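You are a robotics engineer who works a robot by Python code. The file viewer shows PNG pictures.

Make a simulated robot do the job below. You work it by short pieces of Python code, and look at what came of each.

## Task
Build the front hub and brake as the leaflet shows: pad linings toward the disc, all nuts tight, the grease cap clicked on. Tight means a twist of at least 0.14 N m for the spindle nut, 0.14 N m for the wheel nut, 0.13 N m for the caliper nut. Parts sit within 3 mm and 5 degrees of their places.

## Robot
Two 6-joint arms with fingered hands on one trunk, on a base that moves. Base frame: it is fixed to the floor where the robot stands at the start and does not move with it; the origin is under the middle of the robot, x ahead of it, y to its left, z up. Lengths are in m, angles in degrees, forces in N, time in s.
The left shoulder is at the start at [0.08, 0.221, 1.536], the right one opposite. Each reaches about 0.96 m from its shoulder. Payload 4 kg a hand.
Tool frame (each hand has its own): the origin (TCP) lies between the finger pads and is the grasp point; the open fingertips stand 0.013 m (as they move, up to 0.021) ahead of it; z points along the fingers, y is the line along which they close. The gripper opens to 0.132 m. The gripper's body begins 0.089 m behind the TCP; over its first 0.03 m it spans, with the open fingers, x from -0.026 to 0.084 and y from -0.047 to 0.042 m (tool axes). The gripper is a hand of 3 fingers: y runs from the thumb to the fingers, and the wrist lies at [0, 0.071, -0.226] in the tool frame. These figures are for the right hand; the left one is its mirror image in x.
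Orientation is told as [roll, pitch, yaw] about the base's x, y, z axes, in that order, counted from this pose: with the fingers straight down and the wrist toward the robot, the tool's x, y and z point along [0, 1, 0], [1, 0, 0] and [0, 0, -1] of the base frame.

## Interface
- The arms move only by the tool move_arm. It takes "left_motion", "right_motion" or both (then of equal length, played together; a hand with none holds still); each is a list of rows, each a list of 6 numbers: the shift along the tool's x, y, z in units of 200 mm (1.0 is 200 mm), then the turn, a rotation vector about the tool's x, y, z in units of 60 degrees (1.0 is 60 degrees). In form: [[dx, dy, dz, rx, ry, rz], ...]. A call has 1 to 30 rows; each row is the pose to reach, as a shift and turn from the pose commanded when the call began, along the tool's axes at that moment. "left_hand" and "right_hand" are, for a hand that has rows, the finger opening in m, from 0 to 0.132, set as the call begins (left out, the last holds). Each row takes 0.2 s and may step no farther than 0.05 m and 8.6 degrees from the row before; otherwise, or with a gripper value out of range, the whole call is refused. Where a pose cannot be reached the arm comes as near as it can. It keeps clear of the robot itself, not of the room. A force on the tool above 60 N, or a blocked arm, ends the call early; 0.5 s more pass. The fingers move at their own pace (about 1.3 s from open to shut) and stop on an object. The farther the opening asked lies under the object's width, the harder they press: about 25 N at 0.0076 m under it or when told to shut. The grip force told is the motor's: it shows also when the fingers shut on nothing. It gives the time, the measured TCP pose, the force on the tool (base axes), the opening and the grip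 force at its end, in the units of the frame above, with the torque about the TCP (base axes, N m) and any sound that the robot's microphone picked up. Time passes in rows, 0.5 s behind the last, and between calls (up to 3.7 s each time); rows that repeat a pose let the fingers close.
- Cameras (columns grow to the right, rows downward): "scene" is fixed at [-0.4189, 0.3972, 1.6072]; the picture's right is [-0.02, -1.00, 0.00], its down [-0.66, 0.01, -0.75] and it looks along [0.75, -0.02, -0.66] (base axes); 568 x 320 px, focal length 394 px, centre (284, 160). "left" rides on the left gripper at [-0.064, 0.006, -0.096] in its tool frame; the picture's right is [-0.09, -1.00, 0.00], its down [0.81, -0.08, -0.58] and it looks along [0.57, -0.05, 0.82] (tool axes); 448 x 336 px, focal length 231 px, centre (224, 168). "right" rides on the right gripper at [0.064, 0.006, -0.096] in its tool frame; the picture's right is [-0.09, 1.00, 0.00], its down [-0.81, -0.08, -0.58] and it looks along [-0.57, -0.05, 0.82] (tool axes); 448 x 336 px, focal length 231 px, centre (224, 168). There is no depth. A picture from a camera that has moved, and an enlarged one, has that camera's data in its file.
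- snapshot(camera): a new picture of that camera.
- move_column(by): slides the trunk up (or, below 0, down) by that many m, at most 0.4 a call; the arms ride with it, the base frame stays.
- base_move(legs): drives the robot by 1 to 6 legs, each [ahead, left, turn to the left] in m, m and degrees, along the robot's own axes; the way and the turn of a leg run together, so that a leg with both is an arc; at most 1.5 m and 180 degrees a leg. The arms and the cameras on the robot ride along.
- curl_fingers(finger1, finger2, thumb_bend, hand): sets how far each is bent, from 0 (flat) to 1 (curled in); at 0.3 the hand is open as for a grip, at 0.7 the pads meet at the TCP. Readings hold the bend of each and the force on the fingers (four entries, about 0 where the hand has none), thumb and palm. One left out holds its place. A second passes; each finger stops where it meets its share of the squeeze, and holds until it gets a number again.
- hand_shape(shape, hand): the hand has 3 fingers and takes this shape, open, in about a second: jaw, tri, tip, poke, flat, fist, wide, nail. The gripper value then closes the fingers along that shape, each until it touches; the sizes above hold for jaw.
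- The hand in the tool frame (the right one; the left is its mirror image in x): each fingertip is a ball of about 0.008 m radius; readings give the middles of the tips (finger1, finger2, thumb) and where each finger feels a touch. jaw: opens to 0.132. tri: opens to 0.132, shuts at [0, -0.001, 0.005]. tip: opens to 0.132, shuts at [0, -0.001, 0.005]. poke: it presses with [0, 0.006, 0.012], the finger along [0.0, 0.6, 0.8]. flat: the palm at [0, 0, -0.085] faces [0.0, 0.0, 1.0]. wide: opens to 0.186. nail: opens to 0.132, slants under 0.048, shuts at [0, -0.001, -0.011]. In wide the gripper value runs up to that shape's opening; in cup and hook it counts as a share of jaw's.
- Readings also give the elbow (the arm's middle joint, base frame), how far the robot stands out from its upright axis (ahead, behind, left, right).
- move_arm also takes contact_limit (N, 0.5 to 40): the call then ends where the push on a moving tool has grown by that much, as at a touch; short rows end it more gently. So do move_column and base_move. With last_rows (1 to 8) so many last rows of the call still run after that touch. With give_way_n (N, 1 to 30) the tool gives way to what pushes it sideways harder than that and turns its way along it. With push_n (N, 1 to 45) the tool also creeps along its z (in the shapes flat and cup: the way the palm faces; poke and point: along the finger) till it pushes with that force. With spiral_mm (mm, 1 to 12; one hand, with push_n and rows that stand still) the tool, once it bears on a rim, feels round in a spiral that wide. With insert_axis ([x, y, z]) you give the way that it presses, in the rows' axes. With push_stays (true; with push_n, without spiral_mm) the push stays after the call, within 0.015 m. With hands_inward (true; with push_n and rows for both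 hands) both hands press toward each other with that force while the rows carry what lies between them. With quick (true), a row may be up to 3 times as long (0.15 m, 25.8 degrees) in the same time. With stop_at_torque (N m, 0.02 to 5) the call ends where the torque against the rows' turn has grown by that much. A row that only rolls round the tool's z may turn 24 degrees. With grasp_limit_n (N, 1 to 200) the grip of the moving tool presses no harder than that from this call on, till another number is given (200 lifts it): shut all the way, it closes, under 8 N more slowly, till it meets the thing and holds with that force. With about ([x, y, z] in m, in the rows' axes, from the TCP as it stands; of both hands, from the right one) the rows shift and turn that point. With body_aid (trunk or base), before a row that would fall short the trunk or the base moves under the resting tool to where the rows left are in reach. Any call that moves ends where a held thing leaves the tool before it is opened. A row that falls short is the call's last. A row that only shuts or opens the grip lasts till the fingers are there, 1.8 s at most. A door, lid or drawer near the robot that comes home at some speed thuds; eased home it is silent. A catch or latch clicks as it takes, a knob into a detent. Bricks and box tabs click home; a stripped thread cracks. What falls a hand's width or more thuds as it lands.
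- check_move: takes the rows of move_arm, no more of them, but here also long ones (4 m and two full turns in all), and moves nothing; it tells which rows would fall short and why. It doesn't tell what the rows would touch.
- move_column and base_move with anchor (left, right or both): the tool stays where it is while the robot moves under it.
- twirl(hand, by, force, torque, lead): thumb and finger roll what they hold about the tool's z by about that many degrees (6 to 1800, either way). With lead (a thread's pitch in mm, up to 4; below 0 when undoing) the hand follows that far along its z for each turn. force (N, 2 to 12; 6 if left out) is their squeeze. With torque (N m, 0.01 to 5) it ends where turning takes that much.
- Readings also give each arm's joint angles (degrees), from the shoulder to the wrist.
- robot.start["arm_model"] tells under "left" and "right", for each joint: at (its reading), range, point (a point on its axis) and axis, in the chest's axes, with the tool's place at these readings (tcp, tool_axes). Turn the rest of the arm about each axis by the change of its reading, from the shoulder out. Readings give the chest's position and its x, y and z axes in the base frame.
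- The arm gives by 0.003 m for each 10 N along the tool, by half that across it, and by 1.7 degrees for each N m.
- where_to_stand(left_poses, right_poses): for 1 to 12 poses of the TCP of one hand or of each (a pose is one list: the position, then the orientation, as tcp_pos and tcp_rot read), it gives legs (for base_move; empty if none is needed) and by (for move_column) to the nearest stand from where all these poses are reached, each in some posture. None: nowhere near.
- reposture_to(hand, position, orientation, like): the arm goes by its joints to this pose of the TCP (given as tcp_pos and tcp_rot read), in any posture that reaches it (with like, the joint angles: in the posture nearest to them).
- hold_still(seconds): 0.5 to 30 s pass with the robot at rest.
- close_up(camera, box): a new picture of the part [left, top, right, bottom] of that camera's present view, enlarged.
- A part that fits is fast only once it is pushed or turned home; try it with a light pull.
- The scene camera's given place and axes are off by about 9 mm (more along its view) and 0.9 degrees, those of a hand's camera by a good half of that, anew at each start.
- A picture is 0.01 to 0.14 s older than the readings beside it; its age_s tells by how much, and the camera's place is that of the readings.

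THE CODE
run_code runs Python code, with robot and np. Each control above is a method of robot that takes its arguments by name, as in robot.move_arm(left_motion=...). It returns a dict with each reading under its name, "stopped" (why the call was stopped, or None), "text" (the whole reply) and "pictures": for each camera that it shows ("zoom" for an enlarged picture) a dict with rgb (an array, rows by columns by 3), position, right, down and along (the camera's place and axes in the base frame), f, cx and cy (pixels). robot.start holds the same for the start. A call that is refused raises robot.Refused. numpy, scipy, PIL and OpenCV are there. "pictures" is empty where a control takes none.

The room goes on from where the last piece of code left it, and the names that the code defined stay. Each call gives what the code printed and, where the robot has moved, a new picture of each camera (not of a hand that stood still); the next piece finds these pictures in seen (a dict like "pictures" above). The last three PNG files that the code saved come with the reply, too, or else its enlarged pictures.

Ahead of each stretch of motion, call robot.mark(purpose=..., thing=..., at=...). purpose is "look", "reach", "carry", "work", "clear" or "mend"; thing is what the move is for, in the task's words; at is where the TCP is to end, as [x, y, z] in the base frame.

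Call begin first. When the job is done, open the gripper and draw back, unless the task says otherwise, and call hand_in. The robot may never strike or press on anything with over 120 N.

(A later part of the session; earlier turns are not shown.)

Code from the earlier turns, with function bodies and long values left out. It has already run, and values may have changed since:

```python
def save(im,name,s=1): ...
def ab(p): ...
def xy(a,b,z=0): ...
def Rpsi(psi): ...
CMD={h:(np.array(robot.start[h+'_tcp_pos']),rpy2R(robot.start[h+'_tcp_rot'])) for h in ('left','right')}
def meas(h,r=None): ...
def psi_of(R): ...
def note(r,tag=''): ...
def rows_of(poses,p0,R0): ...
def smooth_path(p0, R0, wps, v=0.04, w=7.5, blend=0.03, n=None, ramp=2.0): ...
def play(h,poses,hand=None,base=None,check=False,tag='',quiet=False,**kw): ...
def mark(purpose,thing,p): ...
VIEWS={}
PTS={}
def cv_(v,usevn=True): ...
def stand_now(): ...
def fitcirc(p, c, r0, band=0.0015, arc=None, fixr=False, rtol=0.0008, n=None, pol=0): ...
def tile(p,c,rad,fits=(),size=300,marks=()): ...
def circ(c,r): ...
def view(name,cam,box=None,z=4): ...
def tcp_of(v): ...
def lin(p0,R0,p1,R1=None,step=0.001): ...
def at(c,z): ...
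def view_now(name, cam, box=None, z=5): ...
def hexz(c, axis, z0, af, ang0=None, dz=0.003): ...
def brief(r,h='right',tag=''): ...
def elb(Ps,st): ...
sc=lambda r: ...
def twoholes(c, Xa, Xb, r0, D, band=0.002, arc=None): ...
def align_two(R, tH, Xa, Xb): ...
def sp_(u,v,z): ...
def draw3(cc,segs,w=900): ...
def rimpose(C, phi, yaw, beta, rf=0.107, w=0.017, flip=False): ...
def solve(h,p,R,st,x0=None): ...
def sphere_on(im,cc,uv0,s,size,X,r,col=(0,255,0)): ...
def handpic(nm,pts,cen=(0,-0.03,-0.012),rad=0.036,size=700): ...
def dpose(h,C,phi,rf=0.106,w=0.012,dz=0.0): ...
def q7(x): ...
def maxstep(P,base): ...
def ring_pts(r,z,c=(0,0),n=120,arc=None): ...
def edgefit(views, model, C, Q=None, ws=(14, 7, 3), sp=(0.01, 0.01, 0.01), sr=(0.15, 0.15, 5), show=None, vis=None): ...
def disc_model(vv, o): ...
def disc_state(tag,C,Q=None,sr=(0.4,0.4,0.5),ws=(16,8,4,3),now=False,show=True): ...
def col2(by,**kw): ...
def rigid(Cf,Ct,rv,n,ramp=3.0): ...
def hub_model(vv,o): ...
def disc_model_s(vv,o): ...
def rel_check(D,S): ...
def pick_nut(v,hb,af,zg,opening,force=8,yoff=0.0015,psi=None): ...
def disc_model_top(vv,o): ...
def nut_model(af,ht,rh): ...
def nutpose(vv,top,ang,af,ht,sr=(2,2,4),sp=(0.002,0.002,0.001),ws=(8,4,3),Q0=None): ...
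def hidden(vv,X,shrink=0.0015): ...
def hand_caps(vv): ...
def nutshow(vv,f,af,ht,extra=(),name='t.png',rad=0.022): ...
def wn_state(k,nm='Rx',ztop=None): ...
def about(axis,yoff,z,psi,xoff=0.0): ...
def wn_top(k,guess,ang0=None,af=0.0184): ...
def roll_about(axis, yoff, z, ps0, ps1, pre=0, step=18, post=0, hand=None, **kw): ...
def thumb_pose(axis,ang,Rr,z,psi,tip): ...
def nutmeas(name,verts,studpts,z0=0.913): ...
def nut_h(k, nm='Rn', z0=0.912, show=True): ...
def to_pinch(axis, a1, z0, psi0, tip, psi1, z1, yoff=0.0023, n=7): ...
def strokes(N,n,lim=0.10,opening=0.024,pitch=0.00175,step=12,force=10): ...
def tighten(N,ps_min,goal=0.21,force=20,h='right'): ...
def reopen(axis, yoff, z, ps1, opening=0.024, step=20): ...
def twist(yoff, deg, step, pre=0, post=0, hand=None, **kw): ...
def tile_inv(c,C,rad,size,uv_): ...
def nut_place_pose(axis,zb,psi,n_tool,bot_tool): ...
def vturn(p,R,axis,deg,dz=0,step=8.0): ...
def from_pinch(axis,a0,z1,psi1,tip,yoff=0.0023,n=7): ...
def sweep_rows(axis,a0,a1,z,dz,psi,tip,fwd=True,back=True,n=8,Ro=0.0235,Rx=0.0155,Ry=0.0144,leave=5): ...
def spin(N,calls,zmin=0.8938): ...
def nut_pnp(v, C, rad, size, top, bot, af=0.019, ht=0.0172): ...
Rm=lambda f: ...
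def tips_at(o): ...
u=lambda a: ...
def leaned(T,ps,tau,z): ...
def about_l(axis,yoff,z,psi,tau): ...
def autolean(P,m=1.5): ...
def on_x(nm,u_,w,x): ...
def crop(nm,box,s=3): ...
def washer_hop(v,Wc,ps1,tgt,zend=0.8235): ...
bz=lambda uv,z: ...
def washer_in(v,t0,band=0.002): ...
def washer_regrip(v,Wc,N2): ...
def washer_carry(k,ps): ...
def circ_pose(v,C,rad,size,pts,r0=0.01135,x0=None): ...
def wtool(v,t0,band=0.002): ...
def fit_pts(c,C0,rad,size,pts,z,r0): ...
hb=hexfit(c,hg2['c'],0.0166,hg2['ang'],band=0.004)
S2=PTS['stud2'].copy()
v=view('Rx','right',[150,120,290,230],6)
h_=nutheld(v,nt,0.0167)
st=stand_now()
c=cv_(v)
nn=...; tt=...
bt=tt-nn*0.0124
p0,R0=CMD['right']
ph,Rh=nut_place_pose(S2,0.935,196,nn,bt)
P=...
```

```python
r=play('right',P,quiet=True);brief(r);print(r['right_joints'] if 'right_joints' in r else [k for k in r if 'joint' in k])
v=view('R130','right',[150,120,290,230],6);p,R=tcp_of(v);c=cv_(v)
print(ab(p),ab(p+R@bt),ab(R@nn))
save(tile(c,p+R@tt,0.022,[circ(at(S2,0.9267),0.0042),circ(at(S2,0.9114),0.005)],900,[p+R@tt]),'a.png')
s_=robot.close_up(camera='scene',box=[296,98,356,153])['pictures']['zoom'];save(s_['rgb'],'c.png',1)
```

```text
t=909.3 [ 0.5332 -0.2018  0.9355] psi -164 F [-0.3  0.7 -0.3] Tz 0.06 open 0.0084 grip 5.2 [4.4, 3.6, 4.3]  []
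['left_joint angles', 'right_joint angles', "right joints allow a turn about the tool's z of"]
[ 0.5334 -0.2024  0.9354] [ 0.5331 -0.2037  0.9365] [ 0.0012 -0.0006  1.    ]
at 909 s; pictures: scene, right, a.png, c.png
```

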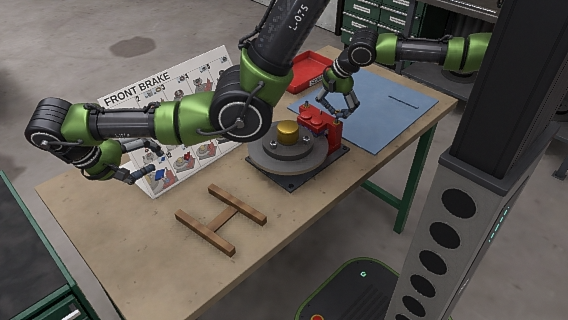

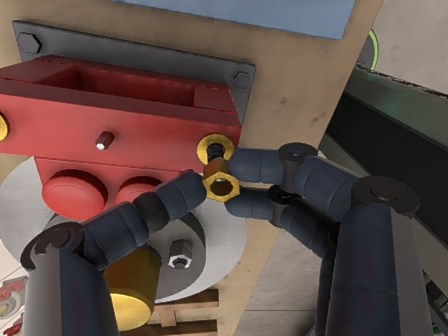

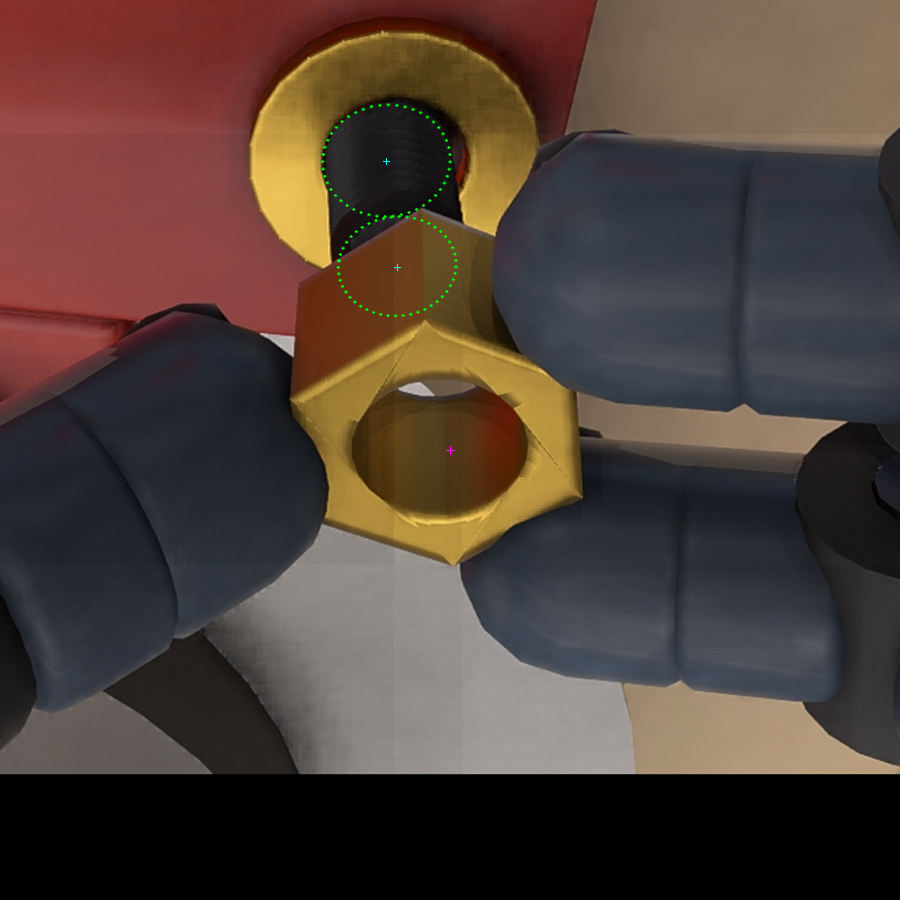

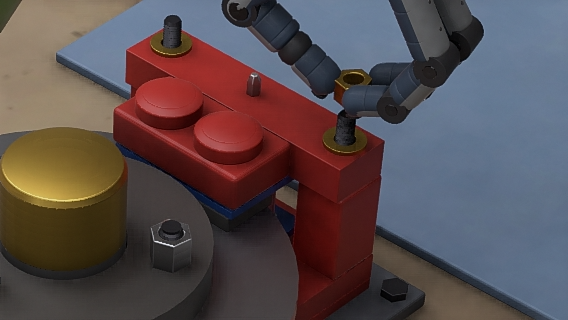

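```python
C0=p+R@tt
tt2,nn2=nut_pnp(v,C0,0.022,900,{0:(426,319),2:(584,497),3:(455,568),5:(290,401)},{0:(421,208),5:(299,284)},af=0.0169,ht=0.0124)
save(tile(c,p+R@tt2,0.014,[],1000),'a.png')
fw=fitcirc(c,at(S2,0.9114),0.0110,band=0.002,arc=[(psi_of(R)+90,85)],rtol=0.001)
print(ab(fw['c']),fw['r'],fw['rms'],fw['frac'])
save(tile(c,at(S2,0.9114),0.014,[fw,circ(at(S2,0.9114),0.005)],1000),'b.png')
print(r['right_joint angles'],r["right joints allow a turn about the tool's z of"])
```

```text
top in tool [  1.6   1.1 -13.4] bottom [ 1.4  0.6 -1.1] lean in tool (x,y) deg [0.9 2.1] rms 0.58
[ 0.5343 -0.2023  0.9114] 0.011419360234060543 0.5202463168367139 1.0
[-28.1, -23.0, 0.0, 109.7, -10.0, -52.5, -164.4] [100.0, 0.0]
at 909 s; pictures: a.png, b.png
```

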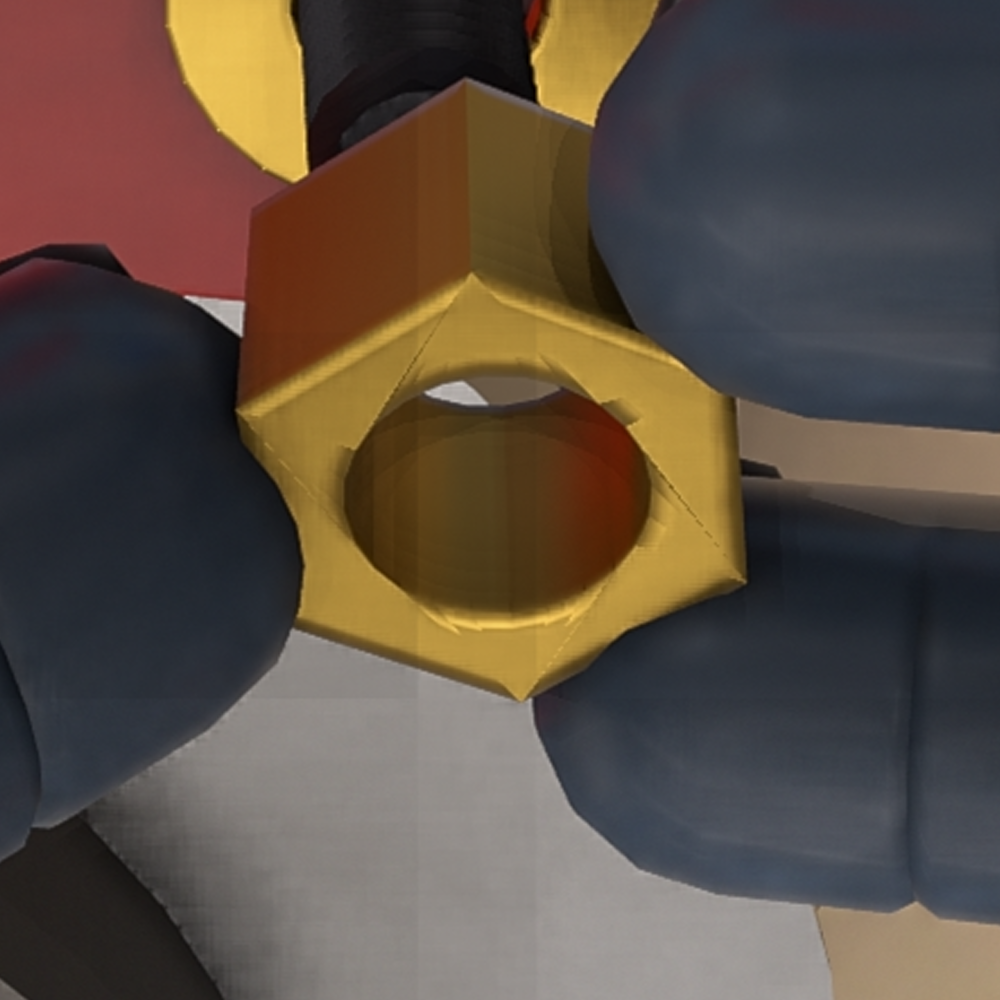

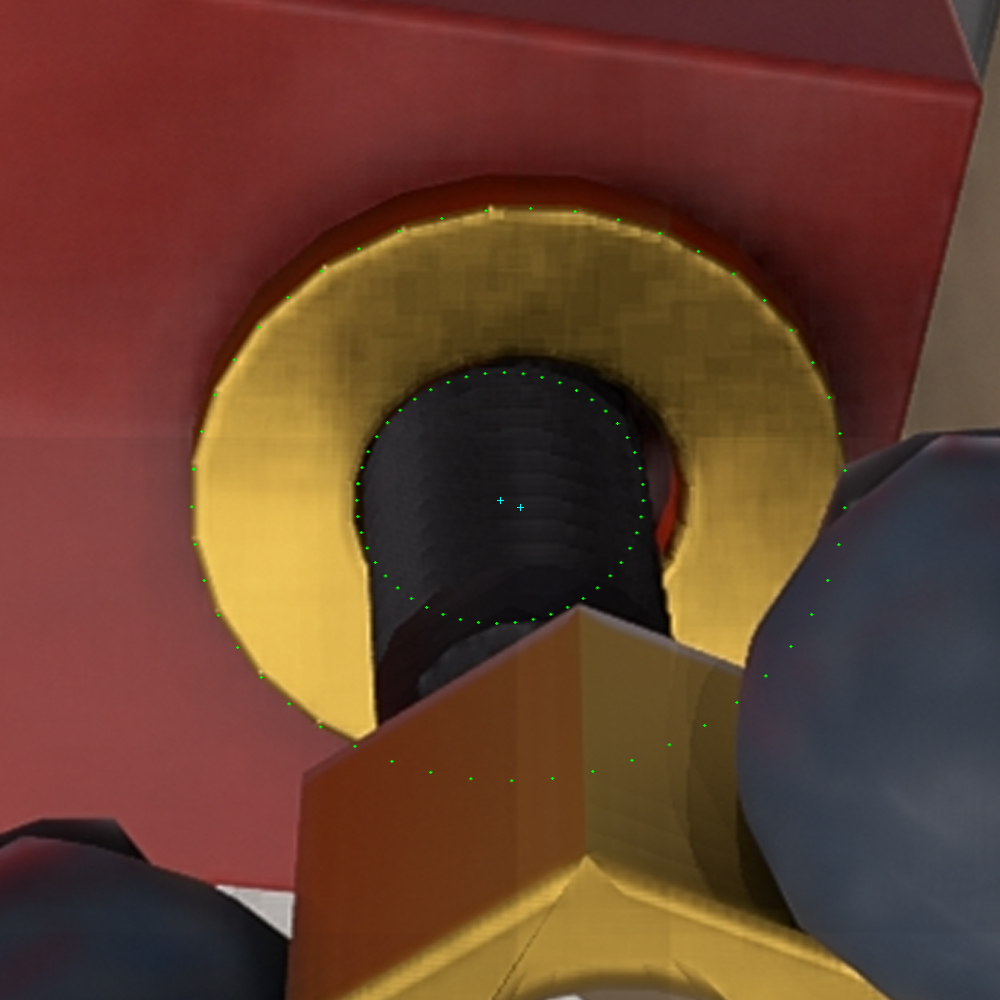

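```python
tt,nn=tt2,nn2;bt=tt-nn*0.0124
AX=S2+xy(-0.0001,-0.0001)
CMD['right']=tcp_of(v);p0,R0=CMD['right']
ph,Rh=nut_place_pose(AX,0.9305,194,nn,bt)
r=play('right',[(at(ph,ph[2]+0.003),Rh),(ph,Rh)],quiet=True);brief(r)
v=view('R131','right',[150,120,290,230],6);p,R=tcp_of(v);c=cv_(v)
print(ab(p),ab(p+R@bt),ab(R@nn))
save(tile(c,p+R@tt,0.022,[circ(at(S2,0.9267),0.0042),circ(at(S2,0.9114),0.005)],900,[p+R@tt]),'a.png')
s_=robot.close_up(camera='scene',box=[316,104,346,134])['pictures']['zoom'];save(s_['rgb'],'c.png',2)
```

```text
t=910.0 [ 0.5355 -0.1998  0.9293] psi -166 F [-0.3  0.3  0.3] Tz -0.02 open 0.0088 grip 5.8 [4.5, 3.6, 4.7]  []
[ 0.5359 -0.2002  0.9296] [ 0.5357 -0.2017  0.9307] [0.0016 0.0028 1.    ]
at 910 s; pictures: scene, right, a.png, c.png
```

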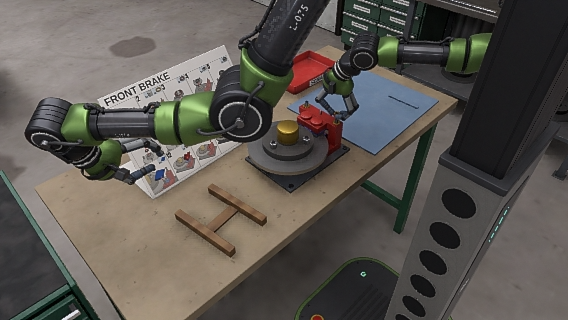

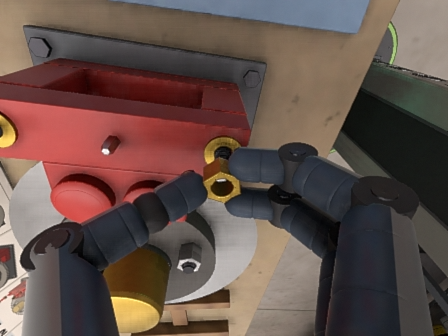

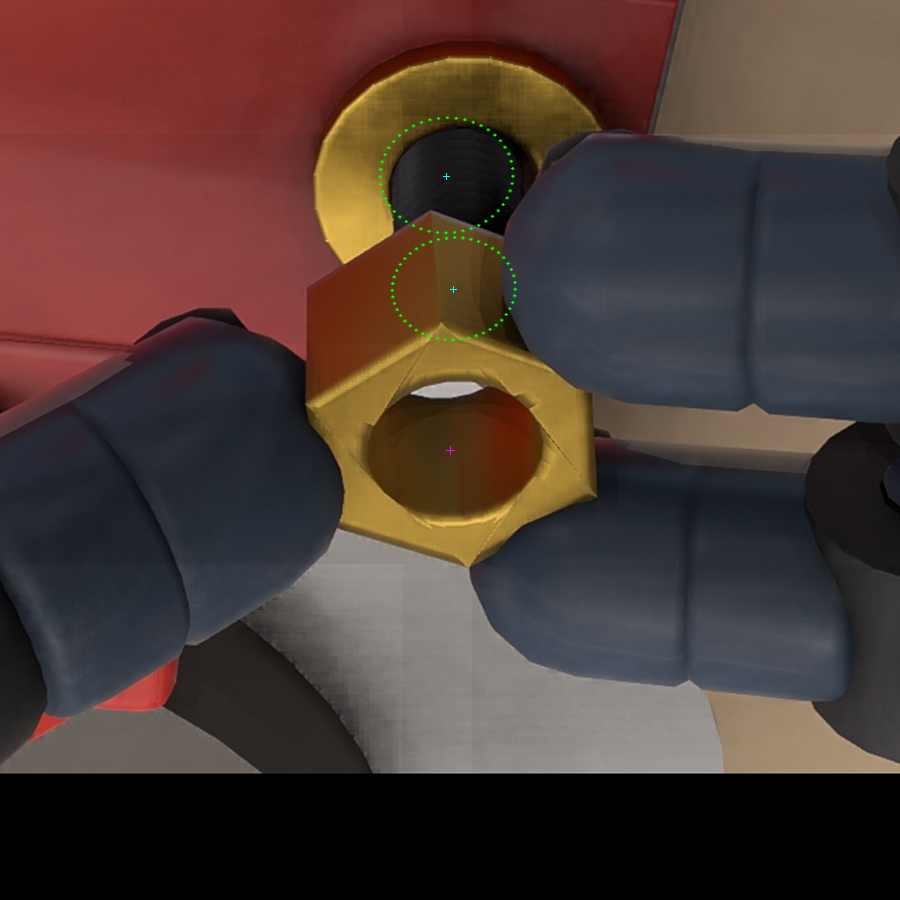

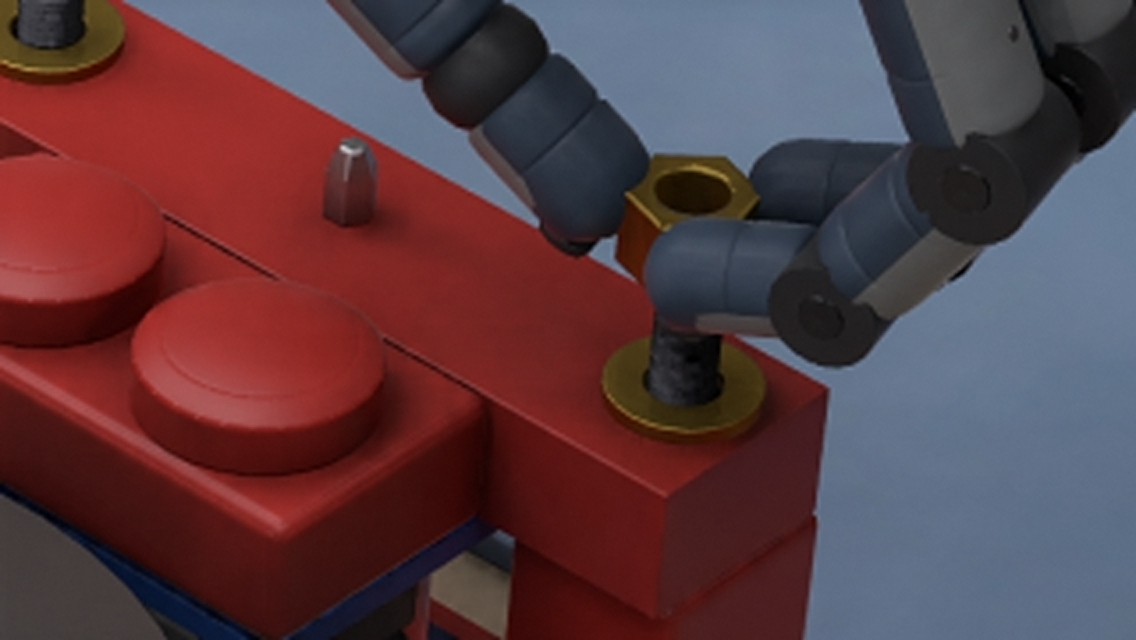

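```python
fw2=fitcirc(c,at(S2,0.9114)+xy(-0.001,0.001),0.01142,band=0.002,arc=[(psi_of(R)+110,75)],fixr=True)
print(ab(fw2['c']),fw2['rms'],fw2['frac'],ab(fw2['c']-fw['c']))
C0=p+R@tt
tt3,nn3=nut_pnp(v,C0,0.022,900,{0:(441,322),2:(598,496),3:(470,569),5:(306,405)},{0:(431,211),5:(308,289)},af=0.0169,ht=0.0124)
AXv=AX+(fw2['c']-fw['c'])
bt3=tt3-nn3*0.0124
print('stud',ab(AXv),'nut bottom',ab(p+R@bt3),'lean',np.degrees(ab(R@nn3)[:2]))
save(tile(c,p+R@tt,0.022,[fw2,circ(at(AXv,0.9267),0.0042),circ(at(AXv,0.9114),0.005),circ(p+R@bt3,0.005)],900,[p+R@tt3]),'a.png')
```

```text
[ 0.5334 -0.2012  0.9114] 0.5569495252984391 1.0 [-0.0008  0.0011  0.    ]
top in tool [  1.3   1.5 -13.3] bottom [ 1.1  0.7 -0.9] lean in tool (x,y) deg [0.7 3.7] rms 0.53
stud [ 0.5341 -0.2015  0.9268] nut bottom [ 0.5356 -0.2014  0.9306] lean [-1.4756 -0.1157]
at 910 s; pictures: a.png
```

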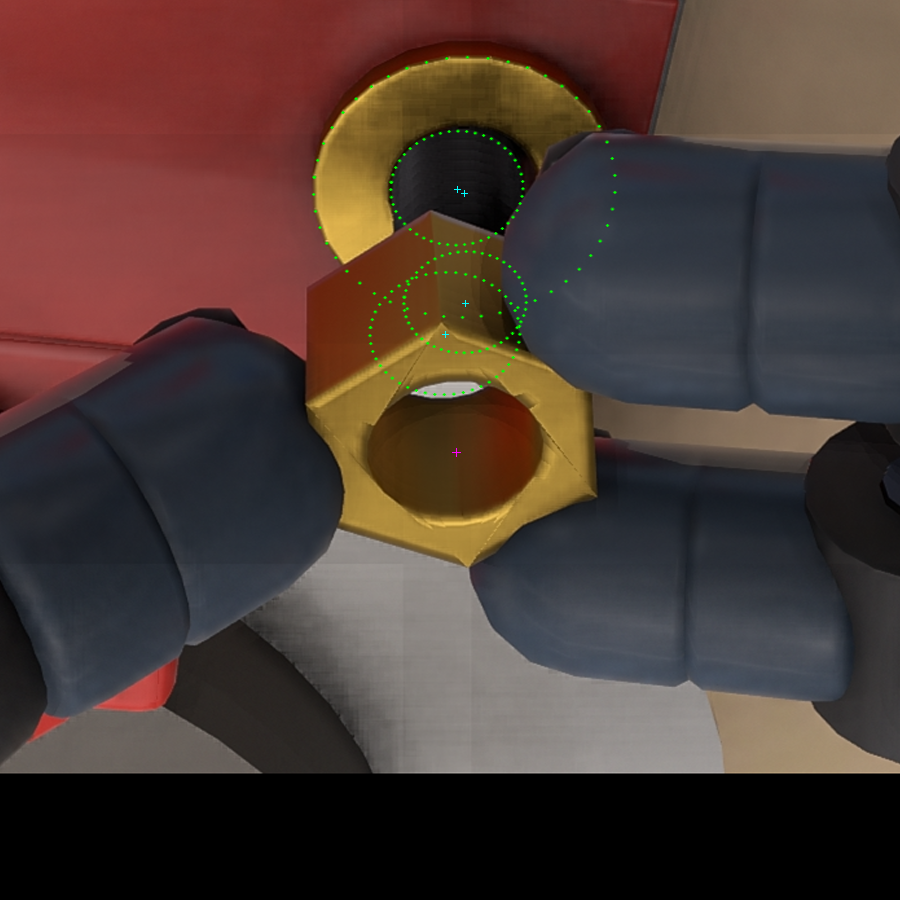

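```python
tt,nn=tt3,(nn3*0.7+nn*0.3);nn/=np.linalg.norm(nn);bt=bt3
CMD['right']=tcp_of(v);p0,R0=CMD['right']
pa,Ra=nut_place_pose(AXv,0.9292,194,nn,bt);pb,_=nut_place_pose(AXv,0.9160,194,nn,bt)
P=[(pa,Ra)]+lin(pa,Ra,pb,step=0.001)
r=play('right',P,quiet=True,contact_limit=2.5);brief(r)
v=view_now('R132','right',[150,120,290,230],6);p,R=tcp_of(v);c=cv_(v)
print(ab(p),ab(p+R@bt),ab(R@nn))
save(tile(c,p+R@tt,0.022,[circ(at(S2,0.9267),0.0042),circ(at(S2,0.9114),0.005)],900,[p+R@tt]),'a.png')
s_=robot.close_up(camera='scene',box=[316,104,346,134])['pictures']['zoom'];save(s_['rgb'],'c.png',2)
```

```text
t=913.6 [ 0.5354 -0.2012  0.9156] psi -166 F [-1.3 -0.2  0.5] Tz 0.02 open 0.0086 grip 6.9 [7.0, 6.6, 4.4] stopped in row 15 (right hand): the force on the tool changed by as much as was asked; the commanded pose now lies on the row's line, as far along as the tool got []
[ 0.5356 -0.2007  0.9164] [ 0.5353 -0.2019  0.9174] [-0.0044 -0.0017  1.    ]
at 914 s; pictures: scene, right, a.png, c.png
```

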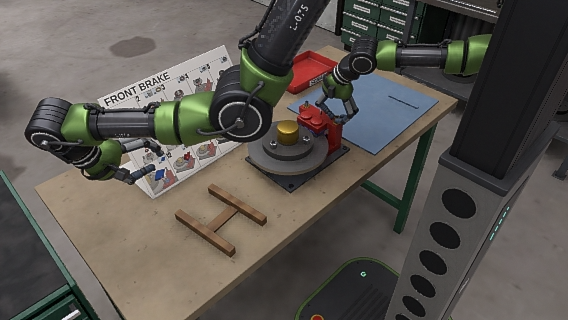

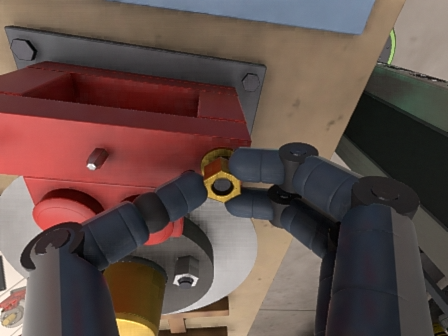

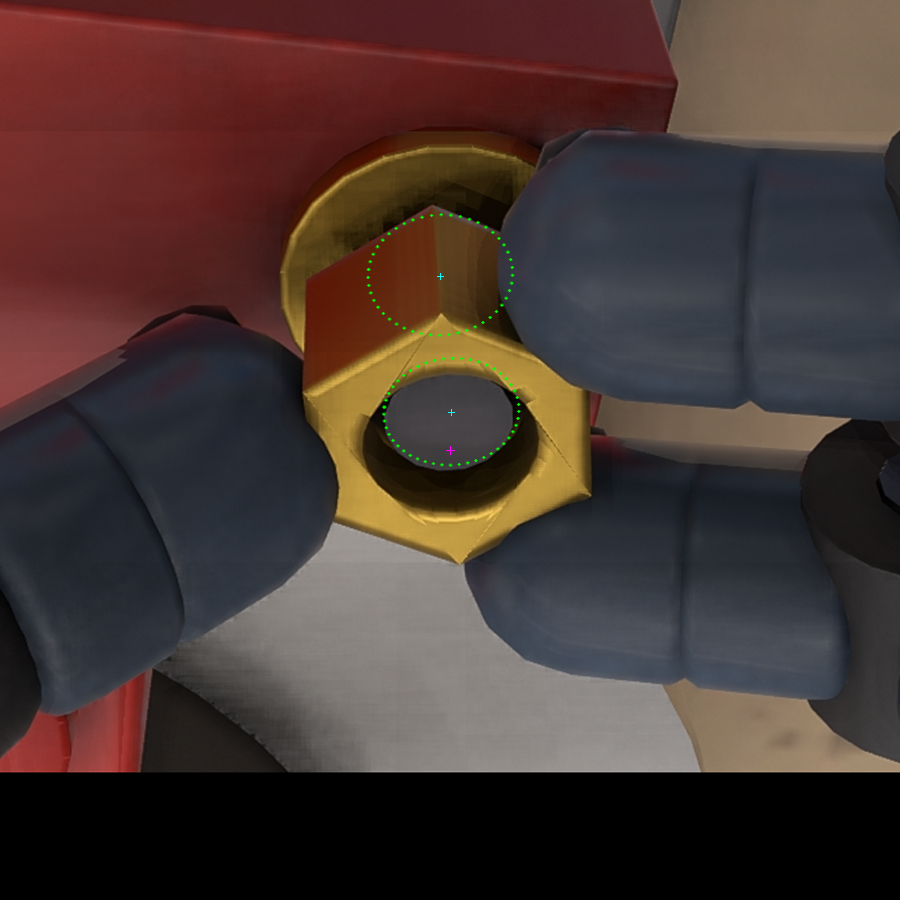

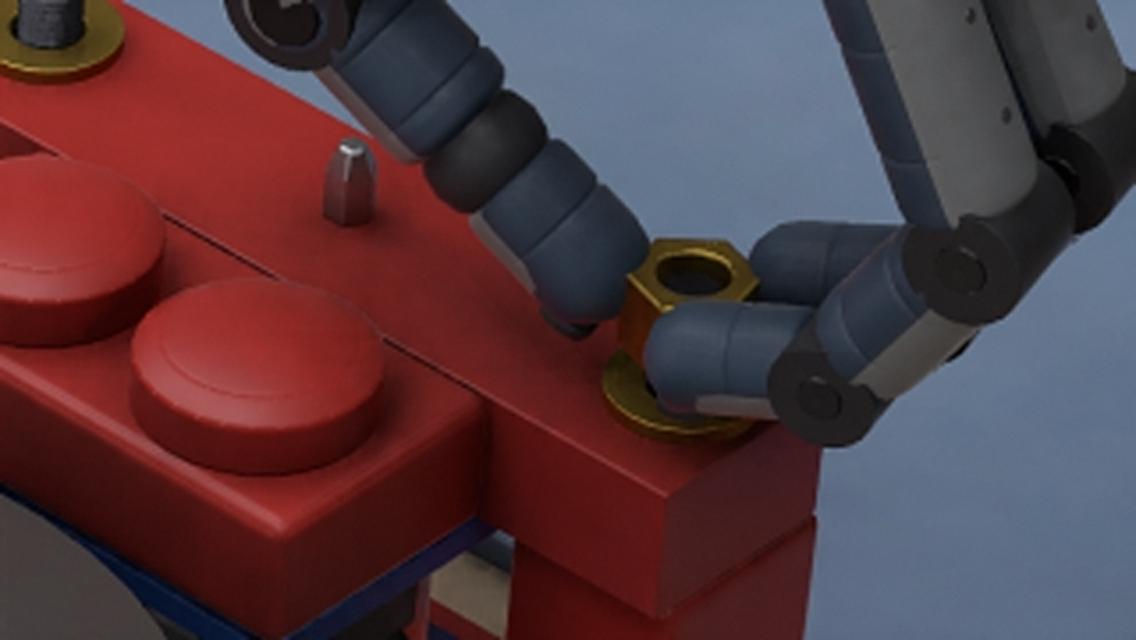

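```python
mark('work','caliper nut',at(S2,0.9105))
CMD['right']=tcp_of(v);p0,R0=CMD['right']
axis=at(p0+R0@((tt+bt)/2),0)+xy(-0.0003,0);print(ab(axis))
P=vturn(p0,R0,axis,110,dz=-0.0010,step=8.0)
play('right',P,check=True)
print(solve('right',*P[-1],st)[:2])
```

```text
[ 0.5349 -0.202   0.    ]
14 rows: every row is in reach
right fingertips at the last pose, as now bent (base frame): [[0.512, 0.224, 0.927], [0.533, 0.235, 0.926], [0.538, 0.21, 0.926]]
(array([ -33.2617,   -8.6649,   94.3368,  -29.0644, -109.2727,  -55.0822]), np.float64(5.72729104217872))
at 914 s; pictures: scene
```

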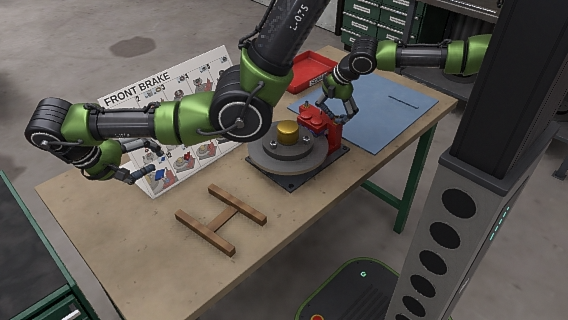

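```python
P=vturn(p0,R0,axis,118,dz=-0.0010,step=8.0)
r=play('right',P,quiet=True,stop_at_torque=0.12);brief(r)
v=view('R133','right',[150,120,290,230],6);p,R=tcp_of(v);c=cv_(v)
print(ab(p),ab(p+R@bt),ab(R@nn),r['right_touch'])
save(tile(c,p+R@tt,0.022,[circ(at(S2,0.9267),0.0042)],900,[p+R@tt]),'a.png')
s_=robot.close_up(camera='scene',box=[316,104,346,134])['pictures']['zoom'];save(s_['rgb'],'c.png',2)
```

```text
t=917.0 [ 0.5369 -0.205   0.916 ] psi 76 F [ 0.7 -0.4  1.4] Tz 0.04 open 0.0089 grip 5.8 [6.9, 6.9, 5.0]  []
[ 0.5372 -0.2038  0.9158] [ 0.5363 -0.2029  0.9168] [0.003  0.0032 1.    ] [[0.0069, 0.0076, -0.0072], [-0.0079, 0.0034, -0.005], [-0.0006, -0.0066, -0.012]]
at 917 s; pictures: scene, right, a.png, c.png
```

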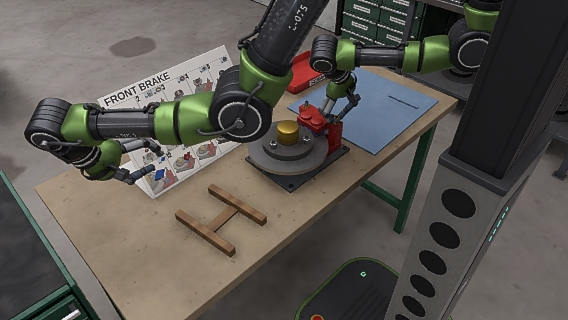

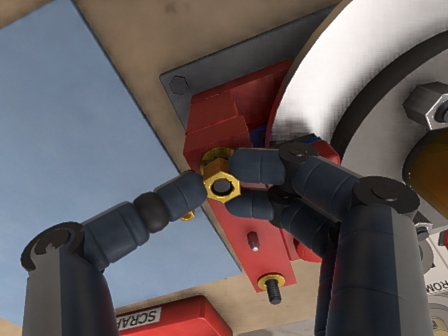

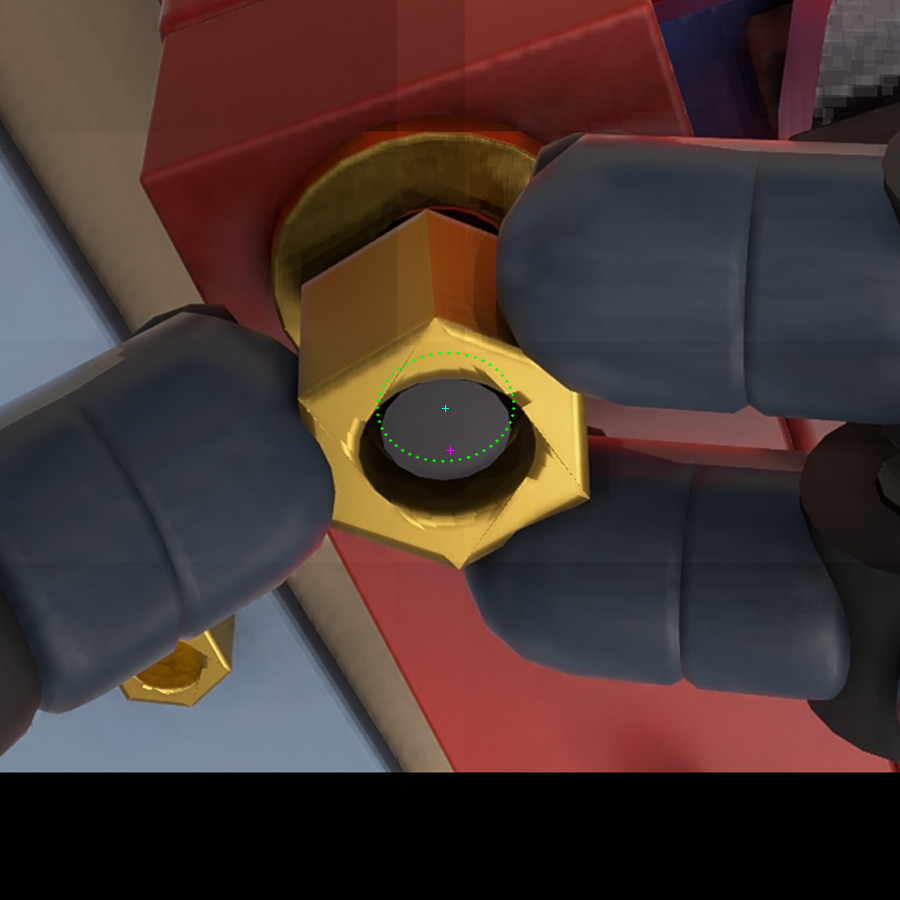

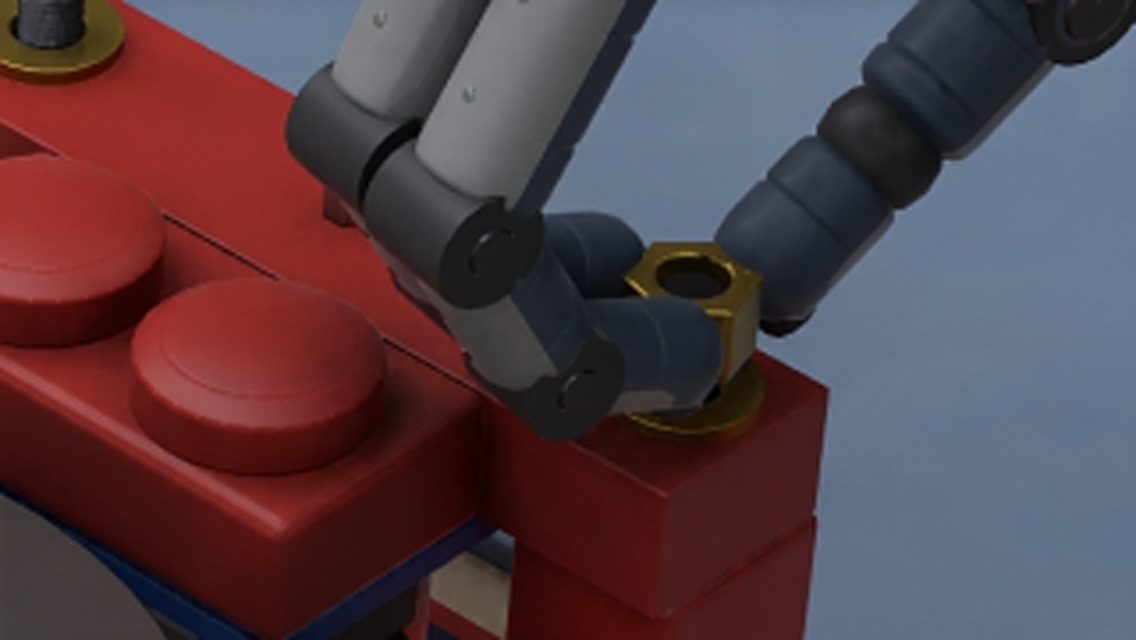

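```python
def reopen2(axis,yoff,z,ps1,opening=0.024,step=21):
    # open, level the hand on the axis, roll back
    p0,R0=CMD['right'];off=np.array([0,yoff,0.]);q0=p0+R0@off;q1=at(axis,z);ps0=psi_of(R0);d=(ps1-ps0+90)%360-90;n=max(1,int(np.ceil(abs(d)/step-1e-6)))
    P=[(q0,R0),(q1,Rpsi(ps0))]+[(q1,Rpsi(ps0+d*k/n)) for k in range(1,n+1)]
    r=note(robot.move_arm(right_motion=rows_of(P,q0,R0),about=[0,float(yoff),0],right_hand=float(opening)))
    CMD['right']=meas('right',r) if r['stopped'] else (P[-1][0]-P[-1][1]@off,P[-1][1]);return r
CMD['right']=tcp_of(v)
AXs=xy(0.5352,-0.2023);YO=0.0015
r=reopen2(AXs,YO,0.9140,197);brief(r);print(r['right_joint angles'])
v=view('R134','right',[150,120,290,230],6);p,R=tcp_of(v);c=cv_(v)
z_,an_,af_,e_,h_=hexz(c,S2,0.929,0.0168)
print(ab(p),'nut top',z_,'ang',an_,af_,e_,'in tool',(R.T@(at(S2,z_)-p)*1000).round(1))
save(tile(c,at(S2,z_),0.022,[circ(at(S2,0.9267),0.0042)],900,h_['V']),'a.png')
```

```text
t=920.1 [ 0.5346 -0.201   0.9127] psi -163 F [-0.2 -0.1  0.7] Tz -0.04 open 0.0247 grip 0.1 [0.0, 0.1, 0.0]  []
[-27.5, -24.6, 0.0, 106.1, -9.7, -42.7, -164.8]
[ 0.5347 -0.2008  0.9136] nut top 0.9295517933590297 ang 14.39521184300511 0.016655220969459286 0.0003031109815986424 in tool [  1.7   0.3 -16. ]
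at 920 s; pictures: scene, right, a.png
```

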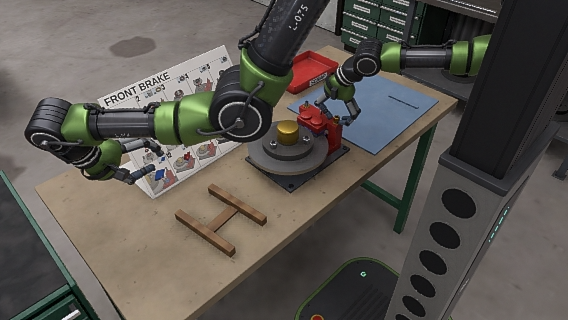

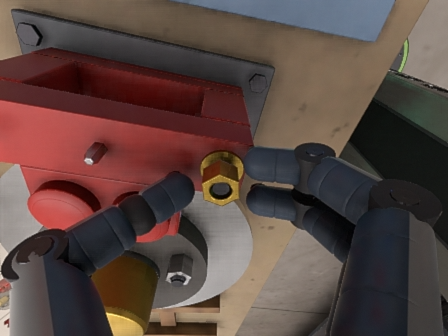

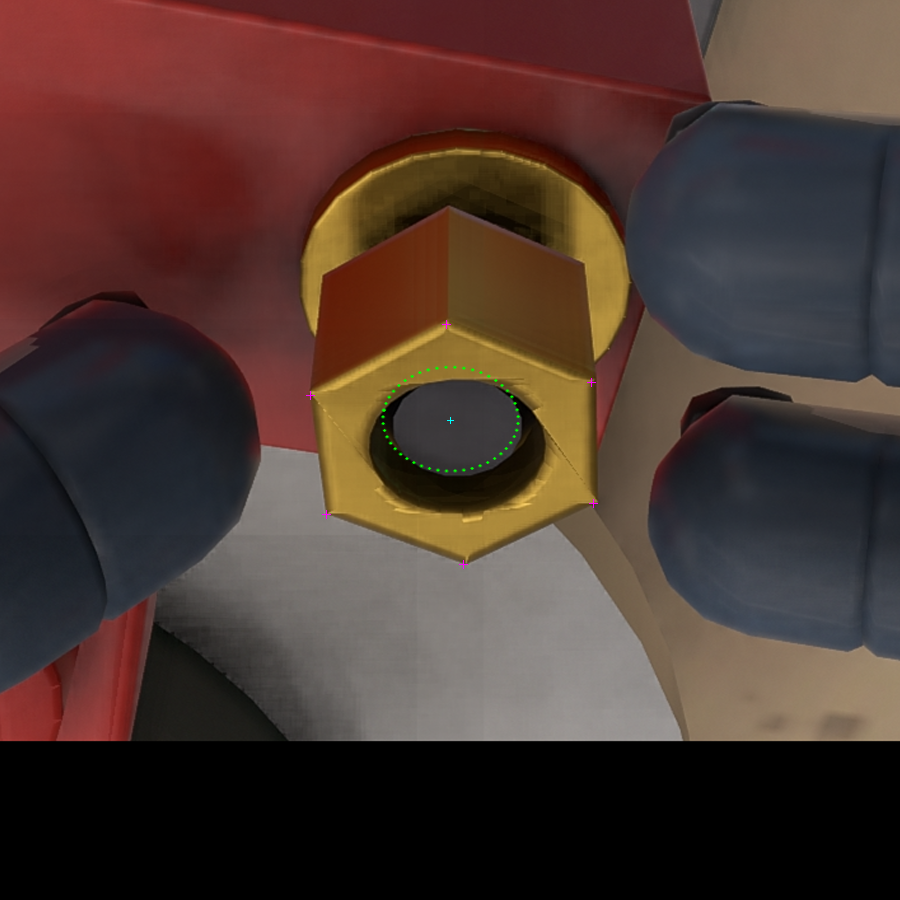

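```python
def nz(name,S,z0,show=True):
    v=view(name,'right',[150,120,290,230],6);p,R=tcp_of(v);c=cv_(v)
    z_,an_,af_,e_,h_=hexz(c,S,z0,0.0167)
    print(ab(p),'nut top %.4f ang %.1f af %.1f e %.1f'%(z_,an_,af_*1e3,e_*1e3),'in tool',(R.T@(at(S,z_)-p)*1000).round(1))
    if show: save(tile(c,at(S,z_),0.022,[circ(at(S,0.9267),0.0042)],900,h_['V']),'a.png')
    return v,z_,an_
r=twist(YO,120,17.2,pre=1,hand=0.0,grasp_limit_n=8,stop_at_torque=0.10);brief(r);print(r['right_touch'],r['right_joint angles'])
v,z_,an_=nz('R135',S2,0.929)
s_=robot.close_up(camera='scene',box=[316,104,346,134])['pictures']['zoom'];save(s_['rgb'],'c.png',2)
```

```text
t=923.0 [ 0.5351 -0.204   0.9127] psi 77 F [ 6.1  0.9 -0.5] Tz -0.01 open 0.0092 grip 7.9 [3.0, 7.5, 4.3]  []
[[0.0077, 0.0078, -0.0114], [-0.0072, 0.0044, -0.0112], [0.0012, -0.0084, -0.0125]] [-34.8, -7.4, 0.0, 92.1, -28.5, -114.1, -46.8]
[ 0.5353 -0.2044  0.9126] nut top 0.9288 ang 26.9 af 16.3 e 0.6 in tool [  0.7   1.6 -16.3]
at 923 s; pictures: scene, right, a.png, c.png
```

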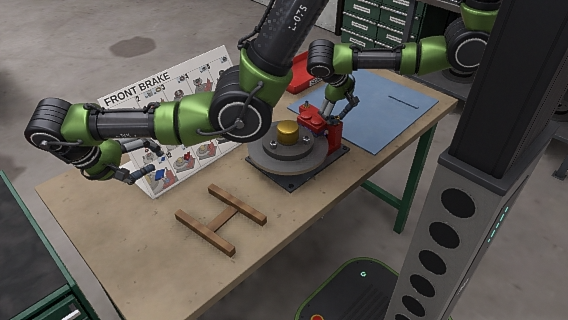

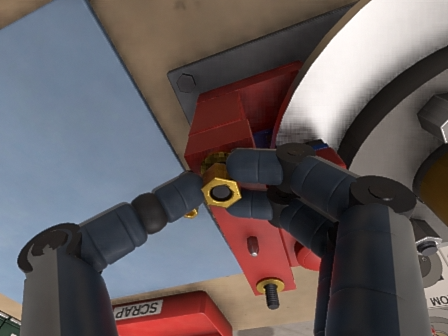

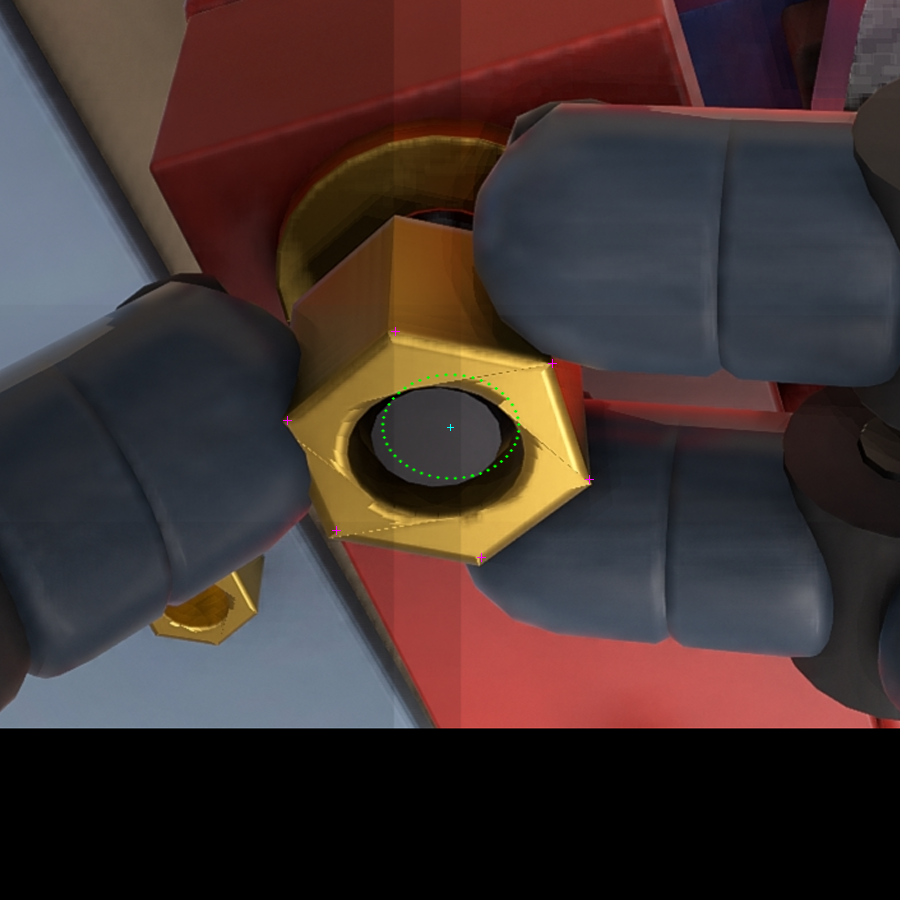

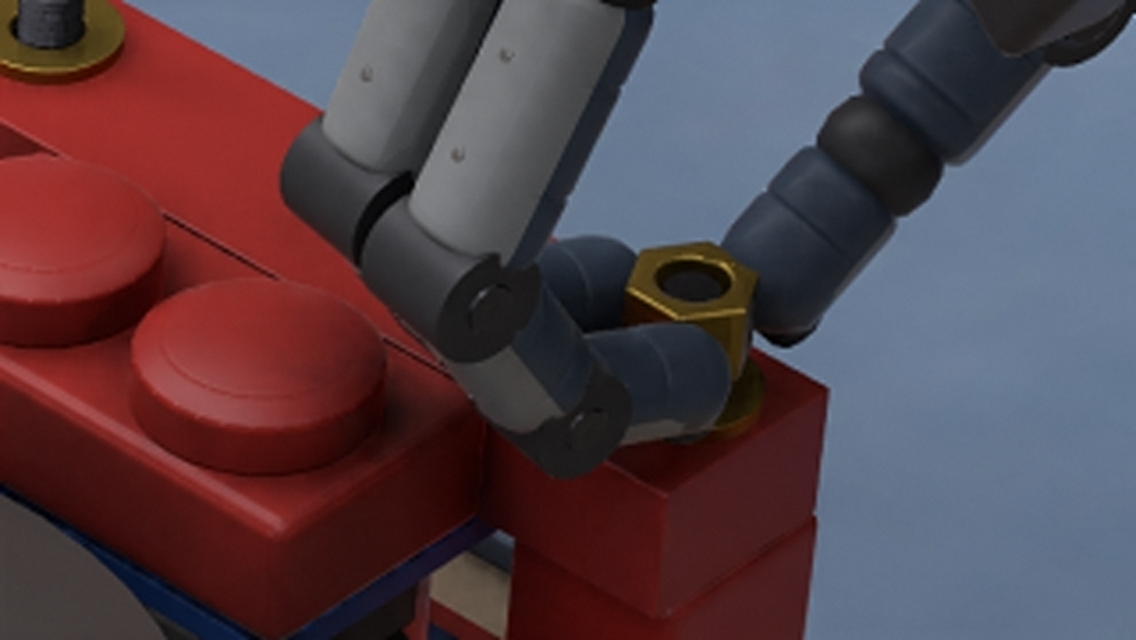

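```python
def run(N,n,lim=0.10):
    for i in range(n):
        r=reopen(N['axis'],N['yoff'],N['z'],N['hi'],opening=0.024,step=21)
        if r['stopped']: brief(r,tag='reopen');return r
        r=twist(N['yoff'],N['hi']-N['lo'],17.2,pre=1,hand=0.0,grasp_limit_n=8,stop_at_torque=lim)
        N['n']+=1;brief(r,tag=str(N['n']))
        if r['stopped'] or r['right_ft_torque'][2]>0.08: return r
        F=np.array(r['right_force'],float);F[2]=0;N['axis']=N['axis']+np.clip(F*0.00008,-0.0004,0.0004)
        N['z']=max(N['z']-0.0005,N['zmin'])
    return r
N2=dict(axis=AXs+xy(0.001,0),yoff=YO,z=0.9140,zmin=0.9130,hi=197,lo=77,n=2)
r=run(N2,4)
v,z_,an_=nz('R136',S2,0.927)
s_=robot.close_up(camera='scene',box=[316,104,346,134])['pictures']['zoom'];save(s_['rgb'],'c.png',2)
```

```text
3 t=929.9 [ 0.5347 -0.2044  0.9126] psi 77 F [ 2.5 -2.4  0.7] Tz 0.01 open 0.0095 grip 8.1 [2.8, 3.5, 6.3]  []
4 t=935.5 [ 0.5362 -0.2046  0.9106] psi 77 F [ 3.6 -2.3  0.3] Tz 0.02 open 0.0089 grip 8.0 [3.8, 3.7, 7.5]  []
5 t=941.7 [ 0.5347 -0.204   0.9116] psi 77 F [-1.1 -2.7  0.2] Tz 0.03 open 0.0086 grip 8.4 [4.2, 3.2, 7.9]  []
6 t=947.8 [ 0.5353 -0.2036  0.9102] psi 77 F [-1.7 -1.7  0.7] Tz -0.03 open 0.008 grip 7.9 [4.2, 4.8, 7.7]  []
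[ 0.5344 -0.2041  0.9104] nut top 0.9256 ang 24.9 af 16.7 e 1.1 in tool [ -0.2   1.7 -15.2]
at 948 s; pictures: scene, a.png, c.png
```

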